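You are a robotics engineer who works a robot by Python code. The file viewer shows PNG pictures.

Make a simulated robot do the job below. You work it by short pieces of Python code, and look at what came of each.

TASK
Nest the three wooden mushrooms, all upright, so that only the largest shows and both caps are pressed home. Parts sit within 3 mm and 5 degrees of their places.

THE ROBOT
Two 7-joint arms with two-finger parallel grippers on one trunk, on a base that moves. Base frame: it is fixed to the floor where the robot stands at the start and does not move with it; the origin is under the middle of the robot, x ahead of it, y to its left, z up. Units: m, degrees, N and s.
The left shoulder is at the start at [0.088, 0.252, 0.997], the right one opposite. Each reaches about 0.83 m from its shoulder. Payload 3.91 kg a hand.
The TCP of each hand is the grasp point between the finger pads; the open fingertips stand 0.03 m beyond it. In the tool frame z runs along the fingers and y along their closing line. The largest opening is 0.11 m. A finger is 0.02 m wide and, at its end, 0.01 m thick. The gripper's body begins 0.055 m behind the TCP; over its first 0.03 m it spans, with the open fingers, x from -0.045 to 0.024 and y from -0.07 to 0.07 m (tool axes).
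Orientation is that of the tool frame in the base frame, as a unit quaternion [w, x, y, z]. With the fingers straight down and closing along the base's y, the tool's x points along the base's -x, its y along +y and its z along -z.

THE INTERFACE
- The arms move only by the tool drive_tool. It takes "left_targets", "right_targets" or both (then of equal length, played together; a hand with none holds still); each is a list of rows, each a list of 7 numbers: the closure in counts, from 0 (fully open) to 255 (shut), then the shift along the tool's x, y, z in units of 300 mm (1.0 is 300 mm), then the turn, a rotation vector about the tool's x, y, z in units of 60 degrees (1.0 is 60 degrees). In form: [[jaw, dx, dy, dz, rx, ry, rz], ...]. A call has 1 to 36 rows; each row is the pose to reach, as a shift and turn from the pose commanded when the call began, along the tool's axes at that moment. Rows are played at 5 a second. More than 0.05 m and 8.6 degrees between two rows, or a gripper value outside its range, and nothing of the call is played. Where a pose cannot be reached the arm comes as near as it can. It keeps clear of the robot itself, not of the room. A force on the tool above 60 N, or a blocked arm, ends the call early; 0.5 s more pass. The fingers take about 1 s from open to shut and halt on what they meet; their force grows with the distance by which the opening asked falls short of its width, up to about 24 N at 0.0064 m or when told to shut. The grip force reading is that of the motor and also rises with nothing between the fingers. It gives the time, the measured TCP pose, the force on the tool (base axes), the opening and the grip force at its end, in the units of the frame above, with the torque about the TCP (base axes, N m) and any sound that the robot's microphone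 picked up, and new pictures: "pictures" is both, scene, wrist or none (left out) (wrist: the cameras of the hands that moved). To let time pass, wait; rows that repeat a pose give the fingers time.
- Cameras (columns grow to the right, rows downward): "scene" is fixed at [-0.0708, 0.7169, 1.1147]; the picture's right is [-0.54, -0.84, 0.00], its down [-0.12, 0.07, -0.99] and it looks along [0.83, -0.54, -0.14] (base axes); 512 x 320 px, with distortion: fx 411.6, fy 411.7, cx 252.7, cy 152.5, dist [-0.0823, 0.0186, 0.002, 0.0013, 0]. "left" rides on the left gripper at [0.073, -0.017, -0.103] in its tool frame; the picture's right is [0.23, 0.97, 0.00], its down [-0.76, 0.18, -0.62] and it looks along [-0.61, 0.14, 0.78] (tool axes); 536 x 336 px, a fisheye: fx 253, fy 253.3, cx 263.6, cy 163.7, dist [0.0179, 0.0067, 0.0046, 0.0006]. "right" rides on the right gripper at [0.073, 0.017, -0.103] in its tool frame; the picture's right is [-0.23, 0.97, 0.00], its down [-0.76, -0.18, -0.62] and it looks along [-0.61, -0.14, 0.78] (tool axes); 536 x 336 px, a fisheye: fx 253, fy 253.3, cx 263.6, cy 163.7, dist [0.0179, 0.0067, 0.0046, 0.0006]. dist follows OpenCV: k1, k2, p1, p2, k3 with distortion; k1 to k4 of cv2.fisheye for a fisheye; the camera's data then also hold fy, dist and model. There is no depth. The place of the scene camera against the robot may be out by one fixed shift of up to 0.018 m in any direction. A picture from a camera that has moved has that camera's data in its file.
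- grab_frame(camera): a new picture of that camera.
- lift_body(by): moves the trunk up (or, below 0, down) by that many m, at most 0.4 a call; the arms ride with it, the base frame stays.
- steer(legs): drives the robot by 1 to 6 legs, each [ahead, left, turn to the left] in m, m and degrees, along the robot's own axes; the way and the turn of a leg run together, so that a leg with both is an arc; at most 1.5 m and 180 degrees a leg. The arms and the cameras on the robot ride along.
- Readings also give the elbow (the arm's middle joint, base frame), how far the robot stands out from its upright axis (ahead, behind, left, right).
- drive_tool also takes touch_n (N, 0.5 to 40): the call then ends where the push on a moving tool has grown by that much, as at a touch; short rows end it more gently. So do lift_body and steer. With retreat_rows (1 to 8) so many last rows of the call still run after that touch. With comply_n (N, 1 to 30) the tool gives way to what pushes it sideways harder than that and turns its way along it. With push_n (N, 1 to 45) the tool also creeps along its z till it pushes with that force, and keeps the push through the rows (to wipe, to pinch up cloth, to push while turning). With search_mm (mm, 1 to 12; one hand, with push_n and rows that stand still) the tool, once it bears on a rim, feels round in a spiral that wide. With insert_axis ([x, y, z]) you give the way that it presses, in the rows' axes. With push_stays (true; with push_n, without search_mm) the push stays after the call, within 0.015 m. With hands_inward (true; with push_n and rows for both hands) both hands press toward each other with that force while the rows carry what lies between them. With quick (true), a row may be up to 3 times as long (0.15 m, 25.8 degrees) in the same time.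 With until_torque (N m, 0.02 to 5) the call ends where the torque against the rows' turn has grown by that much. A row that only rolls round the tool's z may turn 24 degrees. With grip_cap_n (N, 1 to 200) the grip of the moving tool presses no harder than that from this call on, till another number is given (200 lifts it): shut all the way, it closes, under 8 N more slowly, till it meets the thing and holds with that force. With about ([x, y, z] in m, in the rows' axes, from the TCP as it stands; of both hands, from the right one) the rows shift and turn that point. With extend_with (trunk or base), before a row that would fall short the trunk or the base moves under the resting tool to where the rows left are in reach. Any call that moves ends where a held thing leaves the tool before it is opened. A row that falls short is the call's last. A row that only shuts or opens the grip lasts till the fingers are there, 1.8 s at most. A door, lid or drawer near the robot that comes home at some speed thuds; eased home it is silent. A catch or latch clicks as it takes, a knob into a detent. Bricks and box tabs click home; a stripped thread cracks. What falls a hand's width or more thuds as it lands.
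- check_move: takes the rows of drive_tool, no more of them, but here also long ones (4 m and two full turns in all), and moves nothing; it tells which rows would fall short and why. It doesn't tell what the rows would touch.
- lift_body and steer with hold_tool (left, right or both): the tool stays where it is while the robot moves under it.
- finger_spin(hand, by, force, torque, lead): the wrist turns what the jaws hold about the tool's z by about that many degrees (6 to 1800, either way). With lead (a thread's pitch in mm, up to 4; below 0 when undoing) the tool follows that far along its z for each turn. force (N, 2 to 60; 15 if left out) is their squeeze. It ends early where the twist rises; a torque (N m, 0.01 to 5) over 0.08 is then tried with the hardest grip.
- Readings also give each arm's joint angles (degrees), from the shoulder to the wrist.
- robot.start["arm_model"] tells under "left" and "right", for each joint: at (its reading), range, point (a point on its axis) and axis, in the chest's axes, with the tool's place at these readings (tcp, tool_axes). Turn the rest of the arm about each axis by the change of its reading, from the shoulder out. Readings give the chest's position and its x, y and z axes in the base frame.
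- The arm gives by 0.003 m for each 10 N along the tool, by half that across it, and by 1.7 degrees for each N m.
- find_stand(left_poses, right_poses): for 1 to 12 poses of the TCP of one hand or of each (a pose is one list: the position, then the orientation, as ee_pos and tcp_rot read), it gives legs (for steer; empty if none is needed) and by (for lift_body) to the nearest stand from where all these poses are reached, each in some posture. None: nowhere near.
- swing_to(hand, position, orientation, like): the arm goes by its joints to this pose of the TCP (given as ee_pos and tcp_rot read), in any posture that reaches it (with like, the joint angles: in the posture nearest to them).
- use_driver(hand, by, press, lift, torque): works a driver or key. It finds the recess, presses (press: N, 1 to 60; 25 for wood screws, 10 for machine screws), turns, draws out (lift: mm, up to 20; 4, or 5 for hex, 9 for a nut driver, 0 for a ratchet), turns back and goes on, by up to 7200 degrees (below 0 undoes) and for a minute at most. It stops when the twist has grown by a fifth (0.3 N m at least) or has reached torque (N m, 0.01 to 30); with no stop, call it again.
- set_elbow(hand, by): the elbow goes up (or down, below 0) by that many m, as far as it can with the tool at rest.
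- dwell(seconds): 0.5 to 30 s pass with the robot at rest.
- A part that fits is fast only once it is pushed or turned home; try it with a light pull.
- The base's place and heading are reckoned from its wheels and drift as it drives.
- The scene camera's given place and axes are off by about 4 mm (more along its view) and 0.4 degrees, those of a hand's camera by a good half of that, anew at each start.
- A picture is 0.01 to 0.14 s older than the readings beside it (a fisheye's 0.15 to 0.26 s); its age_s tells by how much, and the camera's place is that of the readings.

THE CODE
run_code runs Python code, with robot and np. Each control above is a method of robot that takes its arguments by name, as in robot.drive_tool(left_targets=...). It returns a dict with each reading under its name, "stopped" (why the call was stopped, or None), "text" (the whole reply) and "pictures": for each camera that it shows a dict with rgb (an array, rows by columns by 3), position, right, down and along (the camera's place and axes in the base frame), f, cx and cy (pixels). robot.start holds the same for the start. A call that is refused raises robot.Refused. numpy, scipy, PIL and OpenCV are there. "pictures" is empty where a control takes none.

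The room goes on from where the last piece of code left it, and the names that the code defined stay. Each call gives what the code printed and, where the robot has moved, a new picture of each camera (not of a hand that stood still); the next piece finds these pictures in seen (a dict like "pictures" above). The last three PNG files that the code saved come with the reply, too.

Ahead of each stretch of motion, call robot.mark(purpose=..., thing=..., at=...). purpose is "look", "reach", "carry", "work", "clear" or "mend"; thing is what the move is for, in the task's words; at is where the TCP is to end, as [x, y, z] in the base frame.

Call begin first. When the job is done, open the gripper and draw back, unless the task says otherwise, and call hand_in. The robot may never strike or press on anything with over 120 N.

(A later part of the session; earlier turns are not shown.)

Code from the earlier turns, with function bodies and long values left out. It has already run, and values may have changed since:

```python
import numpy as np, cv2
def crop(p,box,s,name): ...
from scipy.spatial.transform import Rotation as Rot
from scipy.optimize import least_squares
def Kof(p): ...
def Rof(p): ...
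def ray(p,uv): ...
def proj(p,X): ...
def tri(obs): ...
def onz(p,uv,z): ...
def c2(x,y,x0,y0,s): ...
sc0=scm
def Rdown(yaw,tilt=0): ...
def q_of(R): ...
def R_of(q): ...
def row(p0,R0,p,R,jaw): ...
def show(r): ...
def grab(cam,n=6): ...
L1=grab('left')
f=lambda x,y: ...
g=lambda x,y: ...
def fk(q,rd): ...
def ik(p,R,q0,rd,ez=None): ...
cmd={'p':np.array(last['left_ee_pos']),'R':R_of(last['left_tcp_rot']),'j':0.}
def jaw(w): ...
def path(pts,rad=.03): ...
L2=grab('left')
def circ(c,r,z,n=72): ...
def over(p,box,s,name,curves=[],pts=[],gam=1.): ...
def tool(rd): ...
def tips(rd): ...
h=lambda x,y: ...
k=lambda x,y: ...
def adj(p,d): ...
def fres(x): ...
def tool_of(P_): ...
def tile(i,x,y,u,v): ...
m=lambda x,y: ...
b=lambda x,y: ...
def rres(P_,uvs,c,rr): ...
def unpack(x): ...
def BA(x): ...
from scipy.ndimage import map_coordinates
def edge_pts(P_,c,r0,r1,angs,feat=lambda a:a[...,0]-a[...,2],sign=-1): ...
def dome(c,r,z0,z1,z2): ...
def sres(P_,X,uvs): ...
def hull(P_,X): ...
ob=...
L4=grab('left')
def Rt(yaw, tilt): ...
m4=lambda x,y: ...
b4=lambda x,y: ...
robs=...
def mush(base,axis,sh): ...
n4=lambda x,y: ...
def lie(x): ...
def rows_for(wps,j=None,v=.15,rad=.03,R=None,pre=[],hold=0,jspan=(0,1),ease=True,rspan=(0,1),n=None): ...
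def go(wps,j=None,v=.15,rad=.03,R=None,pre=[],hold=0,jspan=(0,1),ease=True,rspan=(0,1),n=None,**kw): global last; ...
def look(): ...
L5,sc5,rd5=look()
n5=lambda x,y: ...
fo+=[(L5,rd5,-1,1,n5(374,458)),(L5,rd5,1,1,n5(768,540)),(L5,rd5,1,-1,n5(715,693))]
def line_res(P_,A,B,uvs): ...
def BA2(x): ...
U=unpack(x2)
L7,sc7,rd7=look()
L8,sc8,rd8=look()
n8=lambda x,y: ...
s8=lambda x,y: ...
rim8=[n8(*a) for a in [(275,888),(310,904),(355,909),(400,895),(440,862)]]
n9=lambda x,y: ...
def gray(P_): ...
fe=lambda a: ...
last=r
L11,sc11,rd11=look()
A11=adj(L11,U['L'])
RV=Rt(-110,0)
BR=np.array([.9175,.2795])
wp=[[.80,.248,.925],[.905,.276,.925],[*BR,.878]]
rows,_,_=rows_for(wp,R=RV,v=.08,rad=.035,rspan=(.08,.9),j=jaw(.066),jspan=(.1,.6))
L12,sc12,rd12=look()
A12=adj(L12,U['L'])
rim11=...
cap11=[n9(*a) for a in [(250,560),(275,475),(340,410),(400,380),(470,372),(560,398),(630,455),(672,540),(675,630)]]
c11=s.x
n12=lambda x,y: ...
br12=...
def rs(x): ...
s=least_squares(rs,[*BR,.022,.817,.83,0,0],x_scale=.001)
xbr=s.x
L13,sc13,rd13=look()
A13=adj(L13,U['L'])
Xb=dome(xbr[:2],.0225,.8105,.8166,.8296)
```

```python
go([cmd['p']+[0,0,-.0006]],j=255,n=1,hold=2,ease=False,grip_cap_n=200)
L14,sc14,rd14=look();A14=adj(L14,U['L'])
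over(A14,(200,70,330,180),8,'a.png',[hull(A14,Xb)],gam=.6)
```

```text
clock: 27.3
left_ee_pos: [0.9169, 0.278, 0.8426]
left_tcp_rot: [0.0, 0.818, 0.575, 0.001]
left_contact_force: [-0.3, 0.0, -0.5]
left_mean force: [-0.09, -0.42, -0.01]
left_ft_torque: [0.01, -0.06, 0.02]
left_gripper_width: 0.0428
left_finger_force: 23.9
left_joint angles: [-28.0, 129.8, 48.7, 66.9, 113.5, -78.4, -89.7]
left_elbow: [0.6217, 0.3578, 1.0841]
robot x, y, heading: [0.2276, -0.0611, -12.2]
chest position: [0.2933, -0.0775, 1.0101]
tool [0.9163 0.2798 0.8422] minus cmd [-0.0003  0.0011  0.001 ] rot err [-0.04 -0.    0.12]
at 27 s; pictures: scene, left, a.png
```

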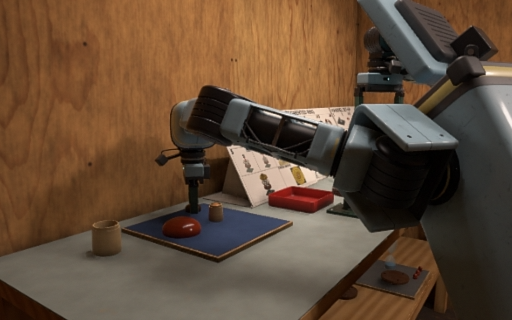

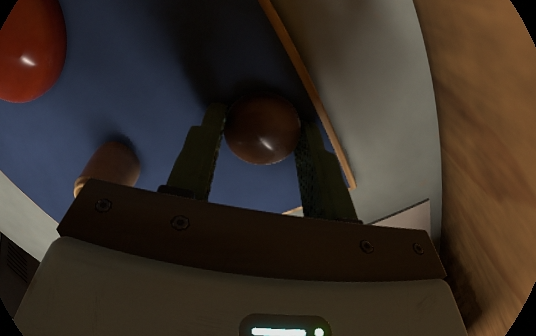

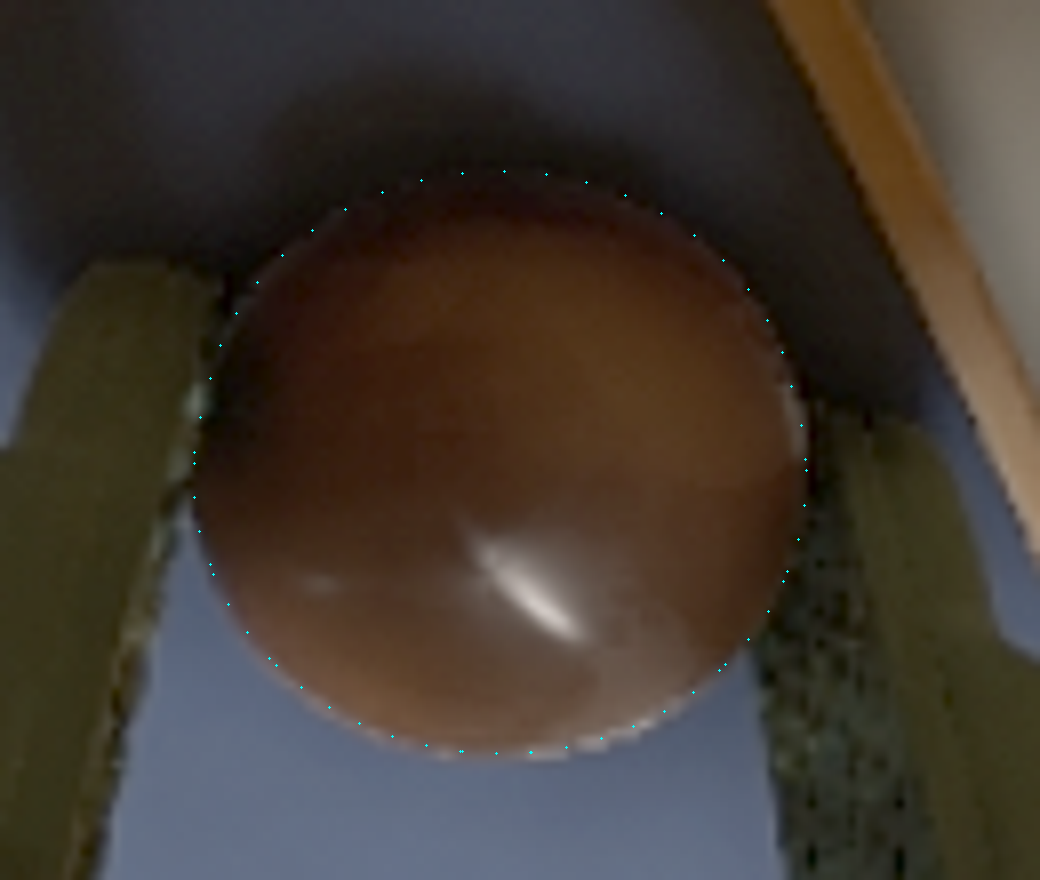

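```python
m12=lambda x,y:c2(x,y,92,110,12)
rim12=[m12(*a) for a in [(120,590),(150,520),(240,493),(350,525),(440,595),(498,700),(490,770),(370,829),(270,795),(160,695)]]
s=least_squares(lambda x:rres(A12,rim12,np.r_[x[:2],x[2]],.0136),[.81,.264,.851],x_scale=.001);print('rim12',s.x,s.fun.round(1))
s=least_squares(lambda x:rres(A12,rim12,np.r_[x[:2],.8512],.0136),[.81,.264],x_scale=.001);print('rim12',s.x,s.fun.round(1))
MID=np.array([.8108,.2660])
robot.mark(purpose='carry',thing='middle mushroom cap',at=[*map(float,MID),.879])
go([[.9166,.2787,.912],[*MID,.912],[*MID,.895]],v=.09,rad=.035,hold=1)
L15,sc15,rd15=look();A15=adj(L15,U['L']);p15,R15=tool_of(L15);p14,R14=tool_of(L14)
Xbt=R14.inv().apply(Xb-p14)
over(A15,(200,50,330,180),8,'a.png',[hull(A15,p15+R15.apply(Xbt)),circ(MID,.0173,.8462),circ(MID,.0178,.812)],gam=.6)
over(adj(sc15,U['S']),(190,175,245,230),16,'b.png',gam=.6)
```

```text
rim12 [0.8037 0.2605 0.8456] [ 0.5  0.4 -0.1 -0.4 -0.2  0.3  0.3  0.2 -0.4 -0.4]
rim12 [0.8087 0.2642] [-0.2 -0.2 -0.7 -1.  -0.8 -0.4 -0.5 -0.7 -1.3 -1.2]
clock: 29.7
left_ee_pos: [0.8113, 0.2668, 0.8953]
left_tcp_rot: [0.0, 0.818, 0.575, 0.001]
left_contact_force: [0.2, 0.2, -0.4]
left_ft_torque: [-0.02, 0.03, 0.0]
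left_gripper_width: 0.0428
left_finger_force: 24.4
left_joint angles: [-8.3, 115.0, 45.2, 97.5, 107.3, -85.9, -73.2]
left_elbow: [0.5467, 0.4271, 1.0984]
robot x, y, heading: [0.2276, -0.0611, -12.2]
chest position: [0.2934, -0.0774, 1.01]
tool [0.81   0.2646 0.8951] minus cmd [-0.0008 -0.0014  0.0001] rot err [-0.06  0.02  0.15]
at 30 s; pictures: scene, left, a.png, b.png
```

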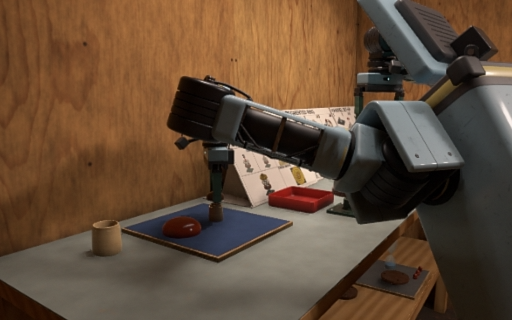

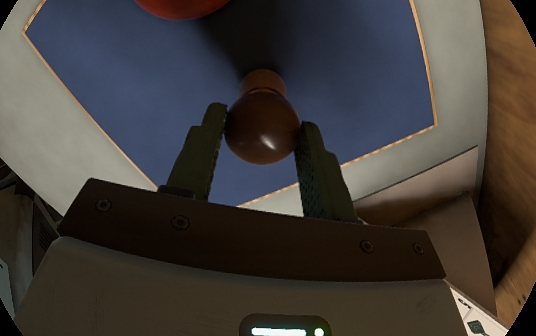

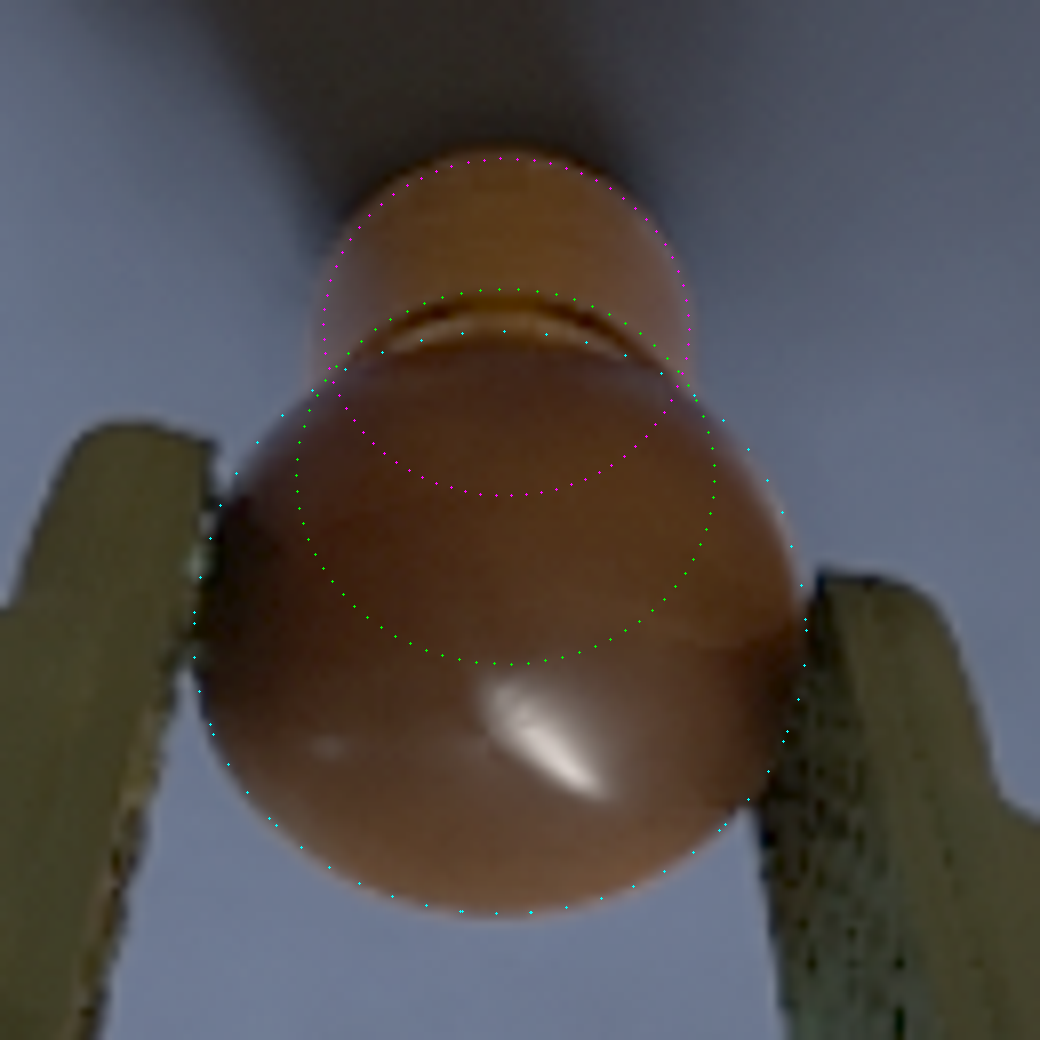

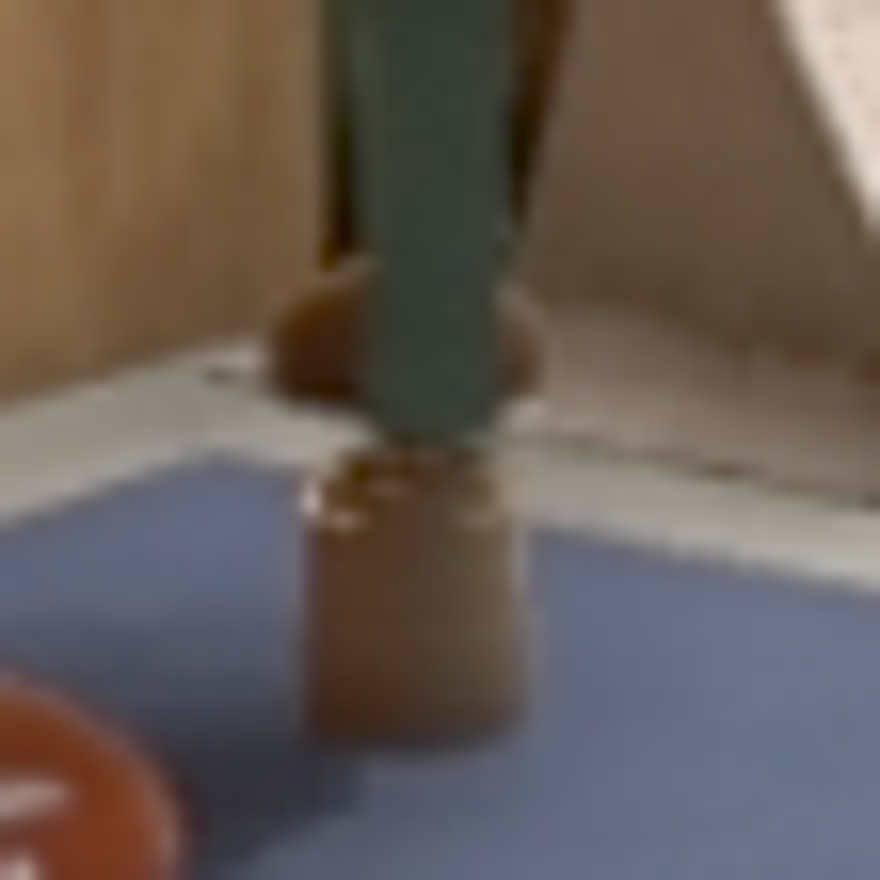

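```python
n15=lambda x,y:c2(x,y,200,50,8); s15=lambda x,y:c2(x,y,190,175,16)
cap15=[n15(*a) for a in [(198,690),(225,770),(290,850),(390,902),(500,921),(610,903),(700,856),(760,795),(802,590),(775,505),(720,425),(630,360),(505,335),(390,355),(300,408),(240,475)]]
lip15=[n15(*a) for a in [(392,345),(440,320),(500,309),(570,319),(625,348)]]
bs15=[n15(*a) for a in [(313,340),(322,260),(370,190),(440,152),(500,143),(570,155),(640,200),(685,270),(697,350)]]
s=least_squares(lambda x:sres(A15,dome(x[:2],x[2],.8634,.8695,.8825),cap15),[*MID,.022],x_scale=.001);print('cap',s.x,s.fun.round(1));cc=s.x
s=least_squares(lambda x:rres(A15,lip15,np.r_[x,.8512],.0155),MID,x_scale=.001);print('lip',s.x-cc[:2],s.fun.round(1))
s=least_squares(lambda x:sres(A15,np.vstack([circ(x,x[2],.812),circ(x,.0173,.8462)]),bs15),[*MID,.018],x_scale=.001);print('base',s.x[:2]-cc[:2],s.x[2],s.fun.round(1))
AS15=adj(sc15,U['S'])
print('scene pred dx if centred',proj(AS15,[*MID,.867])-proj(AS15,[*MID,.84]))
im=sc15['rgb'].astype(float)
for v in (196,197,198,209,211,213): print(v,im[v,204:227].sum(1).round().astype(int))
print((im[197,204:227,0]/im[197,204:227,2]).round(2))
```

```text
cap [0.8101 0.2634 0.0227] [-0.1  0.1  0.4 -0.2 -0.1 -0.1  0.1  0.2 -0.1 -0.3 -0.2  0.4  0.3  0.1
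 -0.2 -0.2]
lip [0.001  0.0045] [-0.2  0.1  0.1  0.1 -0.2]
base [0.0004 0.0037] 0.018331521497314814 [-0.5  0.3  0.3  0.1 -0.1 -0.1 -0.2  0.1  0. ]
scene pred dx if centred [ -0.0801 -10.5101]
196 [175 199 137  61  39  34  36  35  42  53  57  61  61  61  61  63  65  79
  88 120 161 156 153]
197 [280 295 179  65  36  33  33  35  44  56  58  61  61  64  66  63  66  72
  74 108 170 167 166]
198 [183 205 135  56  31  29  28  29  45  57  60  64  64  64  64  66  66  61
  64 112 191 190 185]
209 [188 188 184 190 182 100  67  66  67  67  71  71  77  82  89 102 119 155
 232 183 179 182 182]
211 [178 177 177 179 174  94  69  69  71  73  73  75  78  87  92 104 122 150
 214 187 189 192 194]
213 [157 157 156 158 145  89  67  67  68  67  69  73  77  82  89 100 119 144
 181 206 196 195 197]
[1.31 1.3  1.57 3.5  8.   7.33 7.33 5.25 2.75 1.57 1.25 1.06 1.06 1.05
 1.   1.11 1.33 1.82 2.64 2.08 1.61 1.63 1.6 ]
at 30 s; pictures: none, as the robot has not moved
```

```python
def mat_edges(P_,C,zm):
    F=P_['rgb'].astype(float);F=(F[...,2]-F[...,0])/(F[...,2]+F[...,0]+10);out=[]
    cen=np.r_[C.mean(0),zm]
    for i,j in [(0,1),(1,3),(3,2),(2,0)]:
        A,B=np.r_[C[i],zm],np.r_[C[j],zm];t=(B-A)/np.linalg.norm(B-A);n=np.cross(t,[0,0,1]);n*=np.sign(n@(A-cen));pts=[]
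        for u in np.linspace(.04,.96,40):
            X=A+u*(B-A)
            if (X-P_['position'])@P_['along']<.02: continue
            uv=proj(P_,X);d=proj(P_,X+t*.001)-uv;d=np.array([d[1],-d[0]])/np.linalg.norm(d);d*=np.sign(d@(proj(P_,X+n*.001)-uv))
            if not(8<uv[0]<F.shape[1]-8 and 8<uv[1]<F.shape[0]-8):continue
            rr=np.arange(-7,7,.1);xy=uv+rr[:,None]*d;f_=map_coordinates(F,[xy[:,1],xy[:,0]],order=1)
            if f_[:15].min()<.12 or f_.min()>-.15:continue
            k_=np.argmax(f_<(f_[:15].mean()+max(f_.min(),-.35))/2);pts.append(xy[k_])
        out.append((i,j,np.array(pts)))
    return out
PIC={'1':L1,'2':L2,'4':L4,'5':L5,'7':L7,'8':L8,'11':L11,'12':L12,'14':L14,'15':L15}
ED={n:mat_edges(adj(P_,U['L']),U['C'],.81) for n,P_ in PIC.items()}
def shifted(P_,d): q=dict(P_);q['position']=P_['position']+d;return q
def matC(x):
    Rm=Rot.from_euler('z',x[2]).as_matrix()[:2,:2];return x[:2]+np.array([[-x[3],x[4]],[-x[3],-x[4]],[x[3],x[4]],[x[3],-x[4]]])@Rm.T
def mres(P_,E,C,zm): return np.concatenate([line_res(P_,np.r_[C[i],zm],np.r_[C[j],zm],pts) for i,j,pts in E if len(pts)])
def rs(x):
    C=matC(x[6:11]);e=[]
    for k_,(n,P_) in enumerate(PIC.items()):
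        d=x[12+3*k_:15+3*k_];e+=[mres(shifted(adj(P_,x[:6]),d),ED[n],C,x[11])/.7,d/.001]
    for P_,rd,sy,sx,uv in fo:
        p,R=tool_of(P_);e+=[(proj(adj(P_,x[:6]),p+R.apply([sx*.0095,sy*(rd['left_gripper_width']/2+.001),.03]))-uv)/.7]
    return np.concatenate(e+[x[:3]/.0025,x[3:6]/.004])
s=least_squares(rs,np.r_[U['L'],U['C'].mean(0),.39,.144,.14,.81,np.zeros(3*len(PIC))],x_scale=.001,loss='soft_l1',f_scale=1.5);xm=s.x
print(xm[:6],xm[6:12],s.fun.std())
for k_,n in enumerate(PIC):print(n,[len(e[2]) for e in ED[n]],xm[12+3*k_:15+3*k_])
AA={n:shifted(adj(P_,xm[:6]),xm[12+3*k_:15+3*k_]) for k_,(n,P_) in enumerate(PIC.items())}
RO={'2':robs[0][3],'4':robs[4][3],'11':rim11,'12':rim12,'8':rim8}
s=least_squares(lambda x:np.concatenate([rres(AA[n],u,x[:3],x[3]) for n,u in RO.items()]),[*MID,.851,.013],x_scale=.001);print('mid',s.x,s.fun.round(1));xmid=s.x
s=least_squares(lambda x:rres(AA['15'],lip15,np.r_[x,xmid[2]],xmid[3]+.002),MID,x_scale=.001);print('lip15',s.x)
print('tool15',p15+xm[-3:])
over(AS15,(190,175,245,230),16,'b.png',[circ(xmid,.0155,xmid[2]),circ(xmid,.018,.811)],pts=tips(rd15),gam=.6)
```

```text
[ 0.0002 -0.0018  0.0012 -0.0004  0.0078  0.0022] [0.7897 0.2944 0.3851 0.1437 0.1385 0.8105] 0.5792114075183242
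1 [40, 35, 0, 27] [-0.0011 -0.0013  0.0001]
2 [0, 28, 26, 14] [ 0.0002 -0.0012  0.0006]
4 [0, 0, 14, 10] [0.0022 0.0004 0.0011]
5 [0, 0, 33, 0] [-0.0001 -0.     -0.    ]
7 [8, 9, 30, 6] [-0.0001 -0.0002 -0.001 ]
8 [0, 13, 32, 23] [ 0.0003  0.0016 -0.0007]
11 [0, 13, 27, 14] [ 0.0007  0.0001 -0.0016]
12 [0, 15, 14, 0] [-0.0011 -0.0001 -0.0002]
14 [0, 4, 0, 0] [-0.0001  0.0001 -0.0002]
15 [31, 26, 17, 4] [-0.0004  0.0005  0.0039]
mid [0.8109 0.2658 0.8521 0.0129] [ 1.7  1.3 -0.4 -1.8 -2.5 -2.2 -1.   0.1  0.8  1.3 -2.9 -1.9 -0.9  0.4
  0.8  1.7  2.1  1.2 -1.2 -3.2  0.2  0.3  0.3  0.4  0.4  0.5  1.   0.7
  0.7  0.6  0.5  0.7  0.7  0.4  1.1  0.7 -0.4 -1.4 -1.7 -1.1 -0.7  0.4
  0.3  0.4  0.6  0.3  0.1 -0.5 -0.6]
lip15 [0.8106 0.2678]
tool15 [0.8095 0.2652 0.899 ]
at 30 s; pictures: b.png
```

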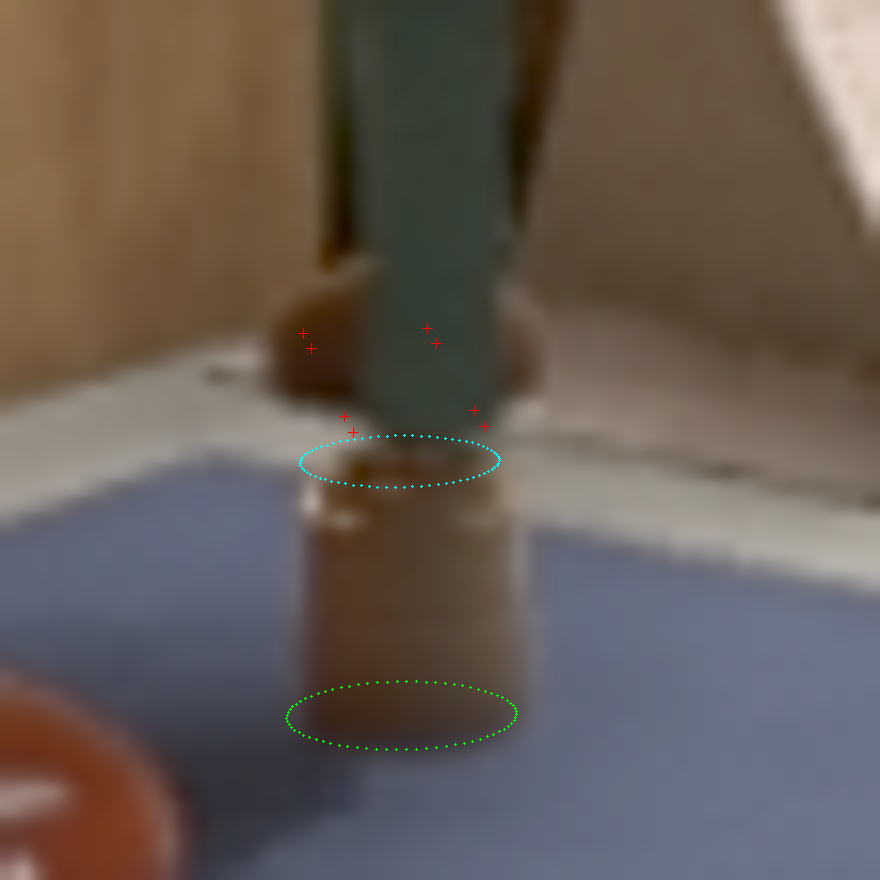

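```python
def settle():
    global last
    last=robot.dwell(seconds=.5);print(last['left_ee_pos'],last['left_mean force'],last['left_gripper_width']);return look()
L16,sc16,rd16=settle();A16=adj(L16,xm[:6]);CM=matC(xm[6:11])
def matfix(P_):
    A=adj(P_,xm[:6]);E=mat_edges(A,CM,xm[11])
    s=least_squares(lambda d:np.r_[mres(shifted(A,d),E,CM,xm[11])/.7,d/.002],np.zeros(3),x_scale=.001,loss='soft_l1');print('mat shift',s.x,[len(e[2]) for e in E]);return shifted(A,s.x),s.x
A16,d16=matfix(L16);print(tool_of(L16)[0]+d16)
over(A16,(200,50,330,180),8,'a.png',gam=.6)
over(adj(sc16,U['S']),(190,175,245,230),16,'b.png',gam=.6)
im=sc16['rgb'].astype(float)
for v in (196,197,198,209,211,213): print(v,im[v,204:227].sum(1).round().astype(int))
```

```text
[0.8114, 0.2668, 0.8955] [-0.06, 0.25, 0.16] 0.0428
tool [0.8099 0.2646 0.8954] minus cmd [-0.0009 -0.0014  0.0004] rot err [-0.04  0.01  0.12]
mat shift [-0.0005  0.0006 -0.0013] [31, 26, 17, 4]
[0.8094 0.2652 0.8941]
196 [174 194 134  59  38  36  37  36  45  55  58  59  63  61  64  63  67  85
  92 129 166 154 150]
197 [281 287 169  60  36  33  35  33  42  55  59  62  63  64  64  63  68  77
  77 119 174 166 167]
198 [183 205 132  54  31  29  30  29  39  56  61  62  64  64  63  63  66  62
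  67 120 192 190 186]
209 [187 187 185 187 180 102  66  67  64  67  71  71  78  83  93 105 122 159
 234 183 180 181 183]
211 [179 177 175 175 171  94  69  70  73  74  75  73  79  86  96 110 127 156
 219 186 188 193 196]
213 [159 157 159 161 148  89  68  67  69  69  70  72  76  82  92 104 123 150
 188 207 196 195 198]
at 30 s; pictures: scene, a.png, b.png
```

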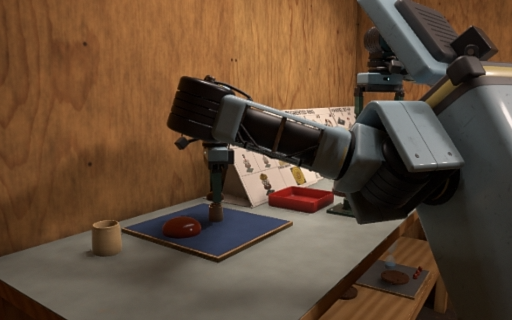

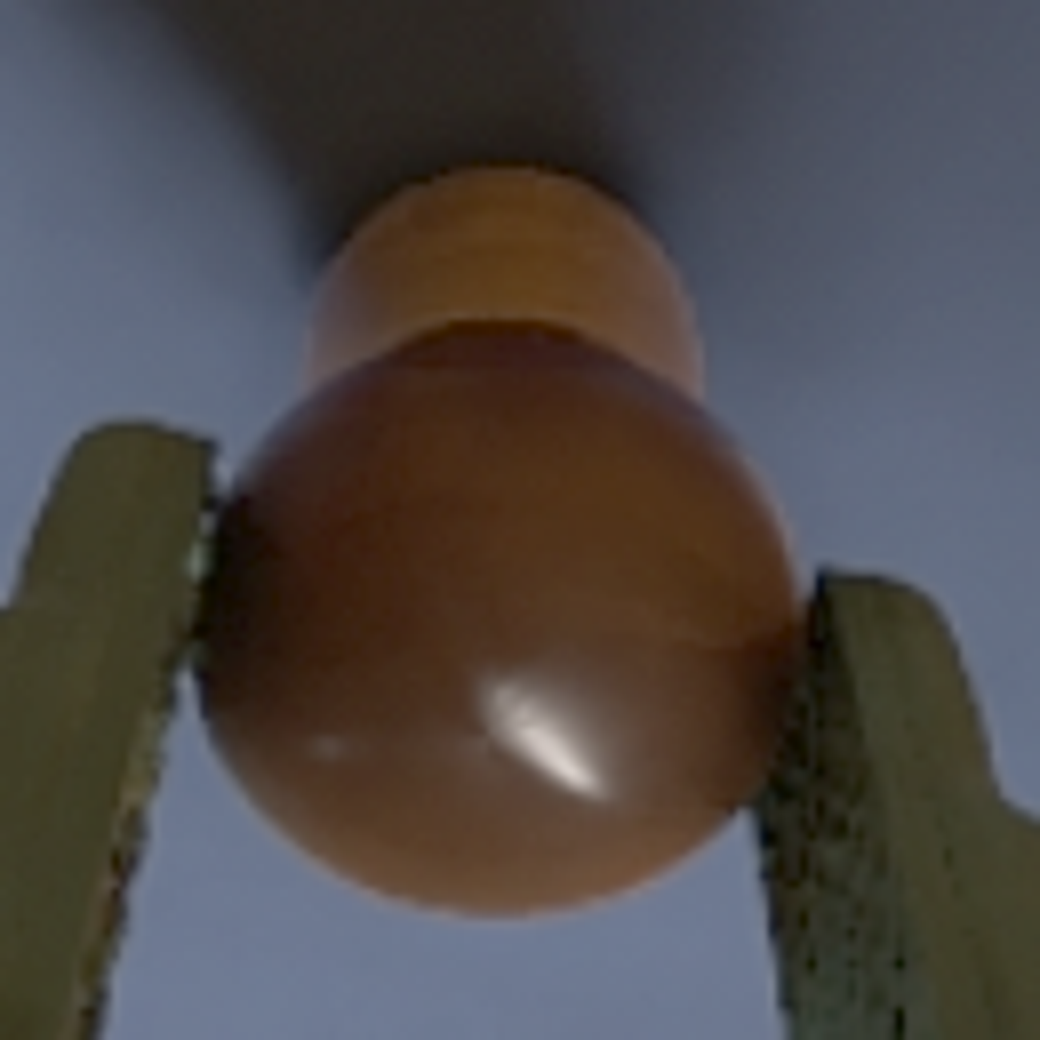

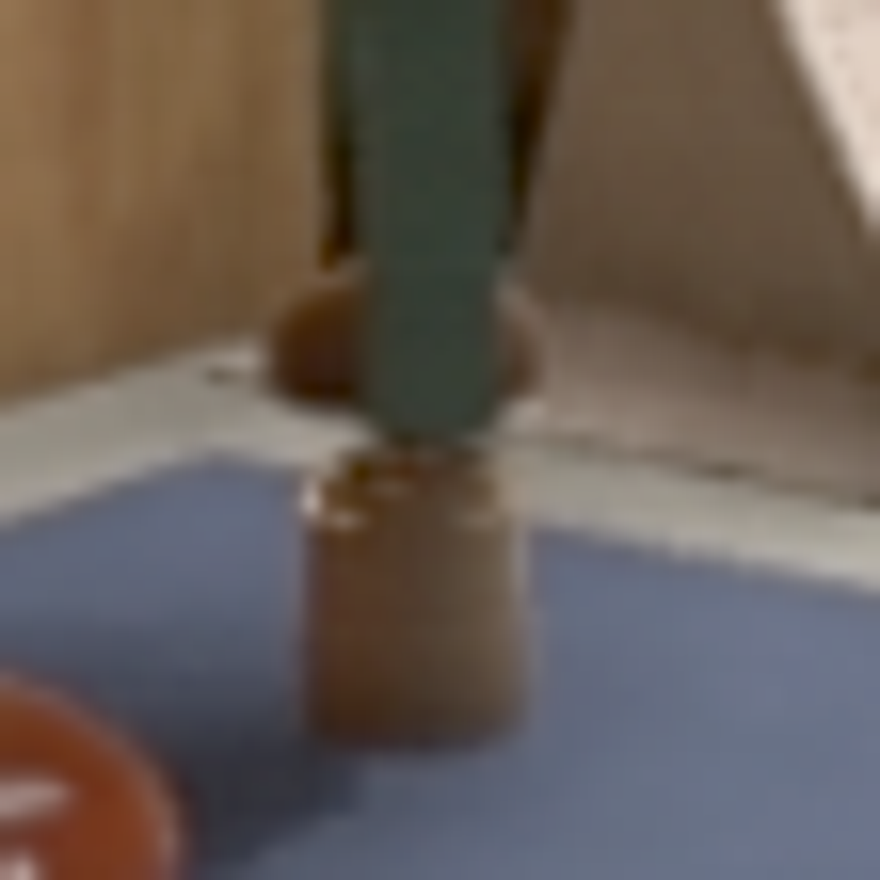

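```python
bs16=[n15(*a) for a in [(305,370),(315,290),(365,215),(435,173),(505,163),(575,175),(645,222),(690,295),(703,375)]]
p16=tool_of(L16)[0]+d16;zb=p16[2]-.0312
def dome2(c,r,z0,hs,h,rr=.002):
    return np.vstack([circ(c,r-rr,z0,48),circ(c,r-.3*rr,z0+.5*rr,48),dome(c,r,z0+1.5*rr,z0+hs,z0+h)])
for rr in (.0001,.002):
    s=least_squares(lambda x:sres(A16,dome2(x[:2],x[2],zb,.006,.019,rr),cap15),[*MID,.022],x_scale=.001);print('cap',s.x,s.fun.std());cc=s.x
    s=least_squares(lambda x:sres(A16,np.vstack([circ(x,x[2],.812+rr*2),circ(x,.0173,.8462)]),bs16),[*MID,.018],x_scale=.001);print('base',s.x,RV.inv().apply(np.r_[s.x[:2]-cc[:2],0]),s.fun.std())
    s=least_squares(lambda x:rres(A16,[n15(*a) for a in [(435,328),(470,316),(505,313),(545,317),(580,330)]],np.r_[cc[:2]+x[0]*RV.apply([1,0,0])[:2],.8468],.0173),[0.],x_scale=.001);print('shoulder',s.x)
```

```text
cap [0.8096 0.2645 0.0224] 0.23475242643157168
base [0.81   0.265  0.0188] [0.0007 0.0002 0.    ] 0.10575153654975117
shoulder [0.0005]
cap [0.8096 0.265  0.0227] 0.4669169726630363
base [0.8102 0.2667 0.0183] [ 0.0018 -0.      0.    ] 0.10762388203866807
shoulder [-0.0001]
at 30 s; pictures: none, as the robot has not moved
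```

```python
robot.mark(purpose='work',thing='middle mushroom cap',at=[.8107,.2656,.878])
go([[.8108,.2656,.890],[.8108,.2656,.877]],n=7,rad=.002,ease=False,touch_n=4)
L17,sc17,rd17=look();A17,d17=matfix(L17);print(tool_of(L17)[0]+d17)
over(A17,(200,50,330,180),8,'a.png',gam=.6)
over(adj(sc17,U['S']),(190,175,245,230),16,'b.png',gam=.6)
```

```text
clock: 32.3
left_ee_pos: [0.8103, 0.2641, 0.8804]
left_tcp_rot: [0.0, 0.818, 0.575, 0.001]
left_contact_force: [-0.2, -0.5, 0.5]
left_ft_torque: [0.04, 0.04, -0.03]
left_gripper_width: 0.0428
left_finger_force: 24.0
left_joint angles: [-11.0, 114.2, 46.4, 98.2, 105.7, -84.7, -72.7]
left_elbow: [0.5464, 0.4298, 1.0903]
robot x, y, heading: [0.2276, -0.0611, -12.2]
chest position: [0.2932, -0.0776, 1.0101]
stopped in row 7 (left hand): the force on the tool changed by as much as was asked; the commanded pose now lies on the row's line, as far along as the tool got
tool [0.811  0.2649 0.8802] minus cmd [ 0.0007  0.0008 -0.0002] rot err [-0.09 -0.02  0.17]
mat shift [-0.0021  0.0001 -0.0016] [30, 23, 17, 4]
[0.809  0.265  0.8786]
at 32 s; pictures: scene, left, a.png, b.png
```

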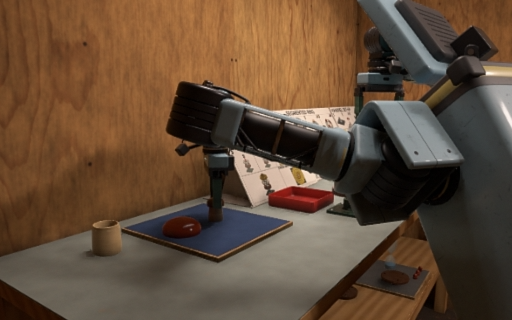

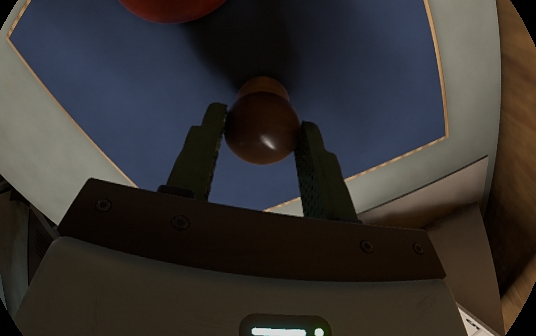

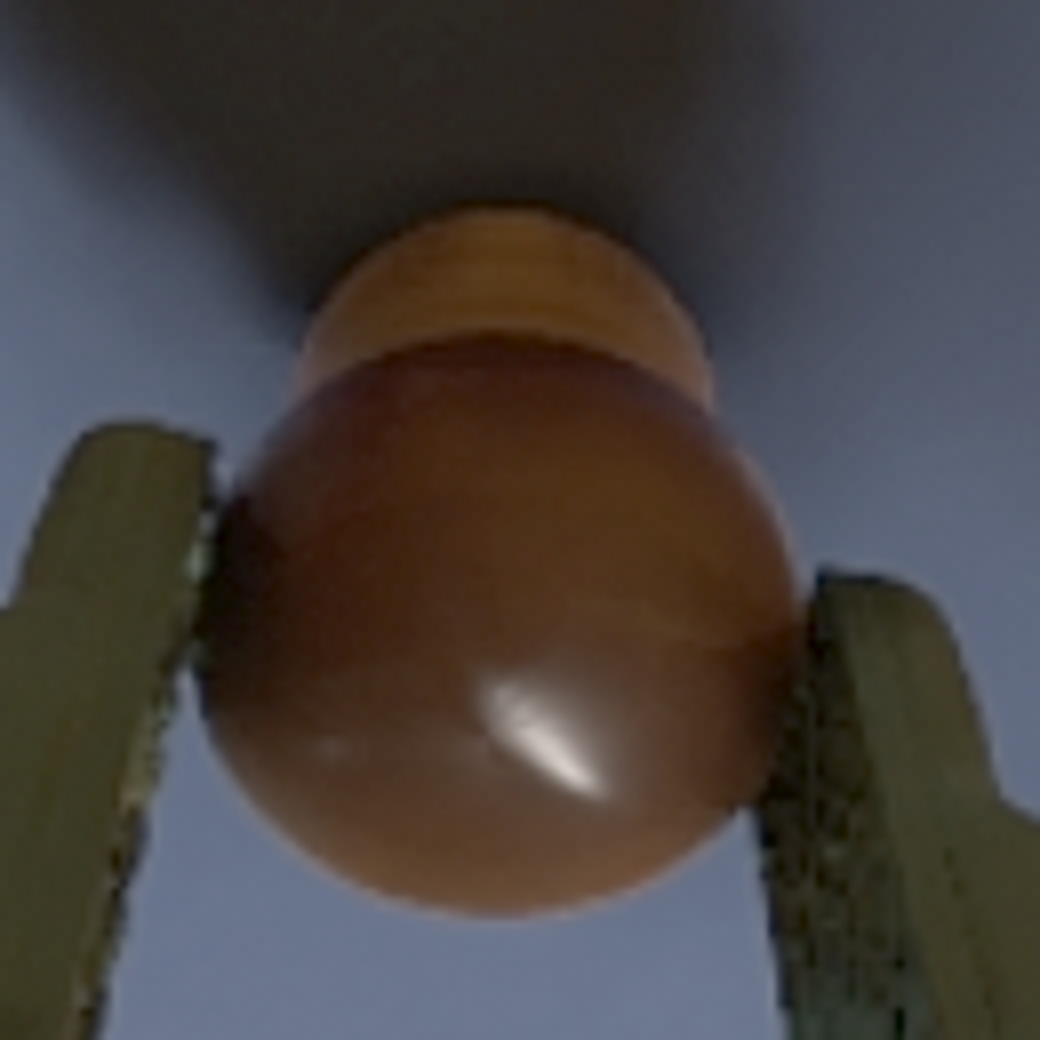

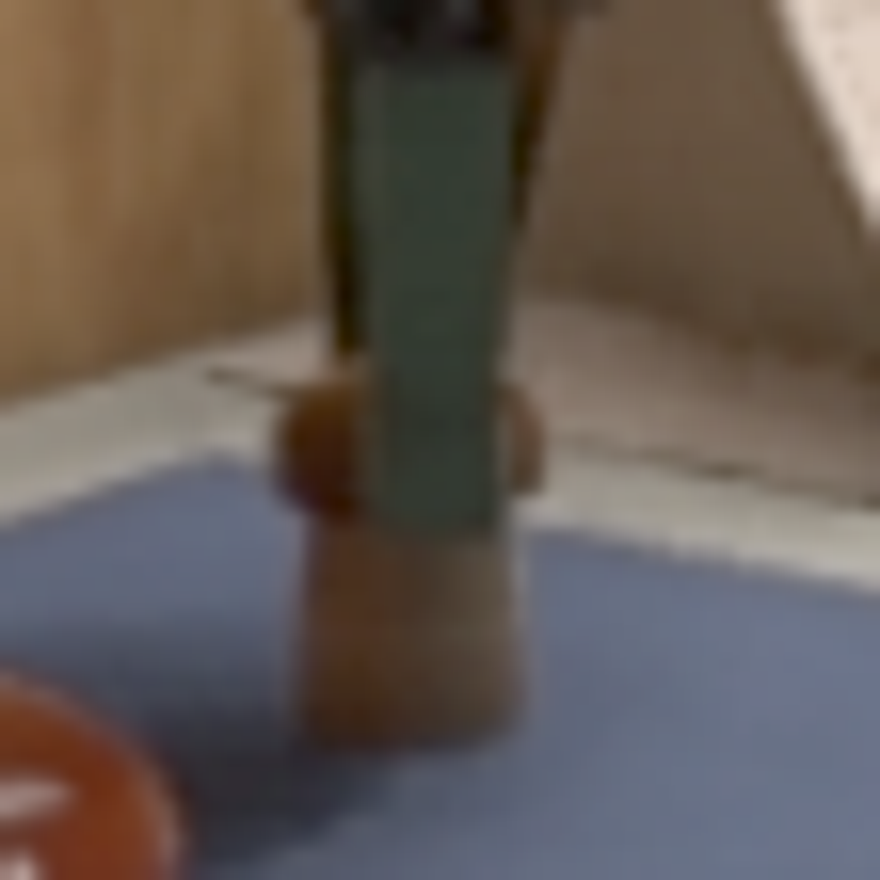

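```python
r=robot.drive_tool(left_targets=[[255,0,0,0,0,0,0]]*7,push_n=25);last=r;print(r['text'])
L18,sc18,rd18=look();A18,d18=matfix(L18);print(tool_of(L18)[0]+d18)
over(A18,(200,50,330,180),8,'a.png',gam=.6)
over(adj(sc18,U['S']),(190,175,245,230),16,'b.png',gam=.6)
```

```text
clock: 34.0
left_ee_pos: [0.8106, 0.2647, 0.8628]
left_tcp_rot: [0.003, 0.819, 0.573, 0.005]
left_contact_force: [-1.9, 0.2, 13.4]
left_mean force: [-0.98, 0.02, 11.59]
left_ft_torque: [0.02, 0.0, 0.01]
left_gripper_width: 0.0433
left_finger_force: 23.5
left_joint angles: [-12.6, 114.0, 45.5, 98.7, 104.6, -82.0, -72.5]
left_elbow: [0.5502, 0.4262, 1.0839]
right_ee_pos: [0.6493, -0.13, 1.077]
right_tcp_rot: [0.0, 0.105, 0.994, 0.0]
right_contact_force: [0.6, -0.4, 0.4]
right_mean force: [0.0, -0.16, 0.02]
right_ft_torque: [0.03, -0.02, 0.03]
right_gripper_width: 0.1101
right_finger_force: 0.1
right_joint angles: [146.6, 4.5, -67.0, 84.2, 110.1, -115.1, 88.5]
right_elbow: [0.5592, -0.3885, 1.128]
left joints allow a turn about the tool's z of: [100.0, -260.0]
trunk travel left (down, up): [-0.257, 0.257]
robot x, y, heading: [0.2276, -0.0611, -12.2]
stands out: [0.565, 0.321, 0.621, 0.321]
chest position: [0.2927, -0.0771, 1.0103]
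chest axes: [[0.7936, -0.1683, -0.5847], [0.2079, 0.9781, 0.0007], [0.5718, -0.1221, 0.8112]]
heard: snap
tool [0.8111 0.2642 0.863 ] minus cmd [ 0.0008  0.0001 -0.0174] rot err [-0.04 -0.37  0.08]
mat shift [-0.0012 -0.      0.0005] [23, 19, 17, 0]
[0.8099 0.2641 0.8635]
at 34 s; pictures: scene, left, a.png, b.png
```

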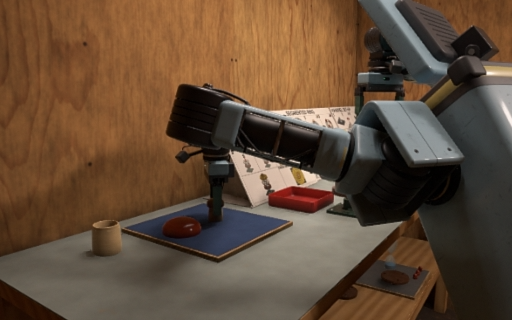

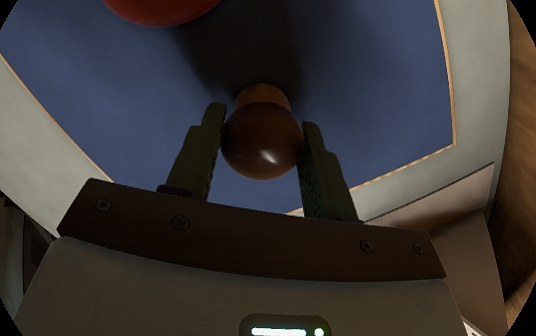

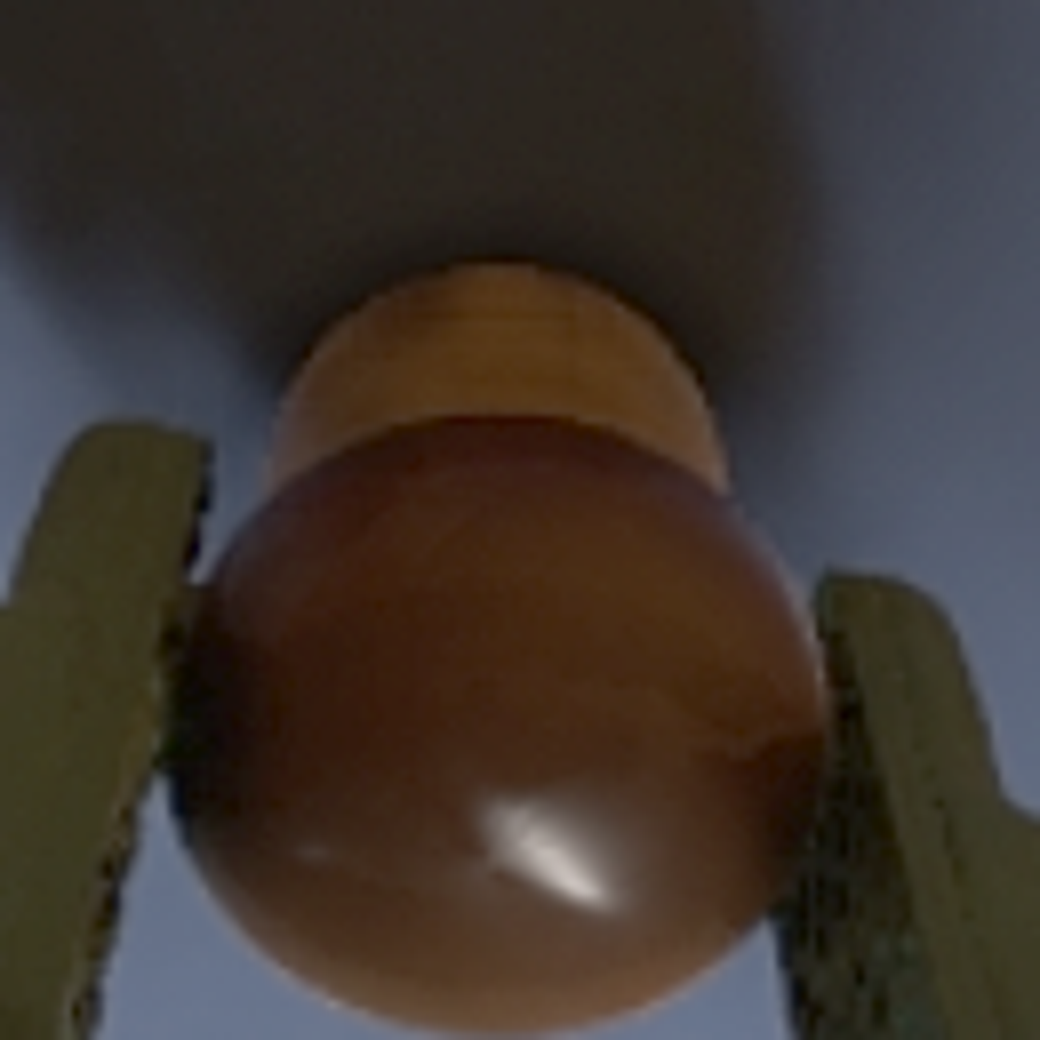

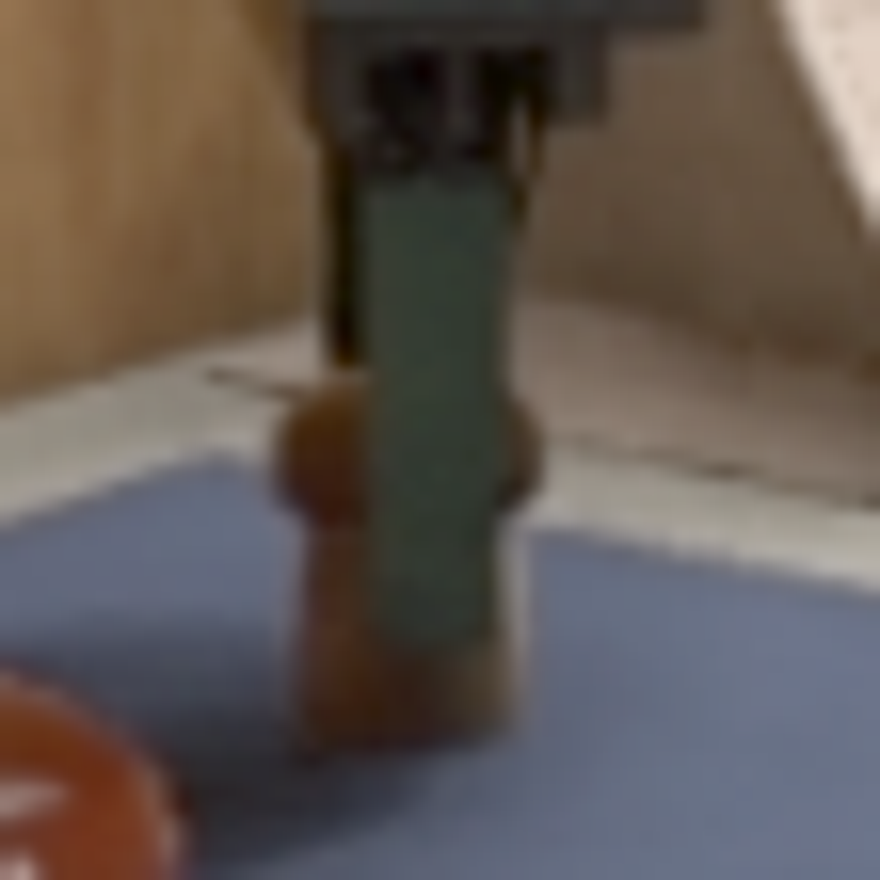

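```python
cmd['p']=np.array([.8106,.2648,.8620]);cmd['j']=255
robot.mark(purpose='reach',thing='middle mushroom',at=[.8106,.265,.8795])
go([[.8106,.2650,.8795]],pre=[jaw(.056)],n=4,hold=1)
L19,sc19,rd19=look();A19,d19=matfix(L19);print(tool_of(L19)[0]+d19)
over(A19,(200,50,330,180),8,'a.png',gam=.6)
over(adj(sc19,U['S']),(190,175,245,230),16,'b.png',gam=.6)
```

```text
clock: 36.5
left_ee_pos: [0.8106, 0.2656, 0.8742]
left_tcp_rot: [0.0, 0.819, 0.573, -0.001]
left_contact_force: [0.3, -0.3, 0.1]
left_ft_torque: [-0.01, -0.04, 0.01]
left_gripper_width: 0.0558
left_finger_force: 0.3
left_joint angles: [-11.4, 114.2, 45.6, 98.2, 105.7, -83.7, -73.0]
left_elbow: [0.5497, 0.4284, 1.0912]
robot x, y, heading: [0.2276, -0.0611, -12.2]
chest position: [0.2926, -0.078, 1.0101]
tool [0.8103 0.2651 0.8724] minus cmd [-0.0003  0.0001 -0.0071] rot err [-0.24  0.18  0.11]
mat shift [-0.0011  0.0007 -0.0016] [28, 22, 17, 3]
[0.8092 0.2658 0.8708]
at 36 s; pictures: scene, left, a.png, b.png
```

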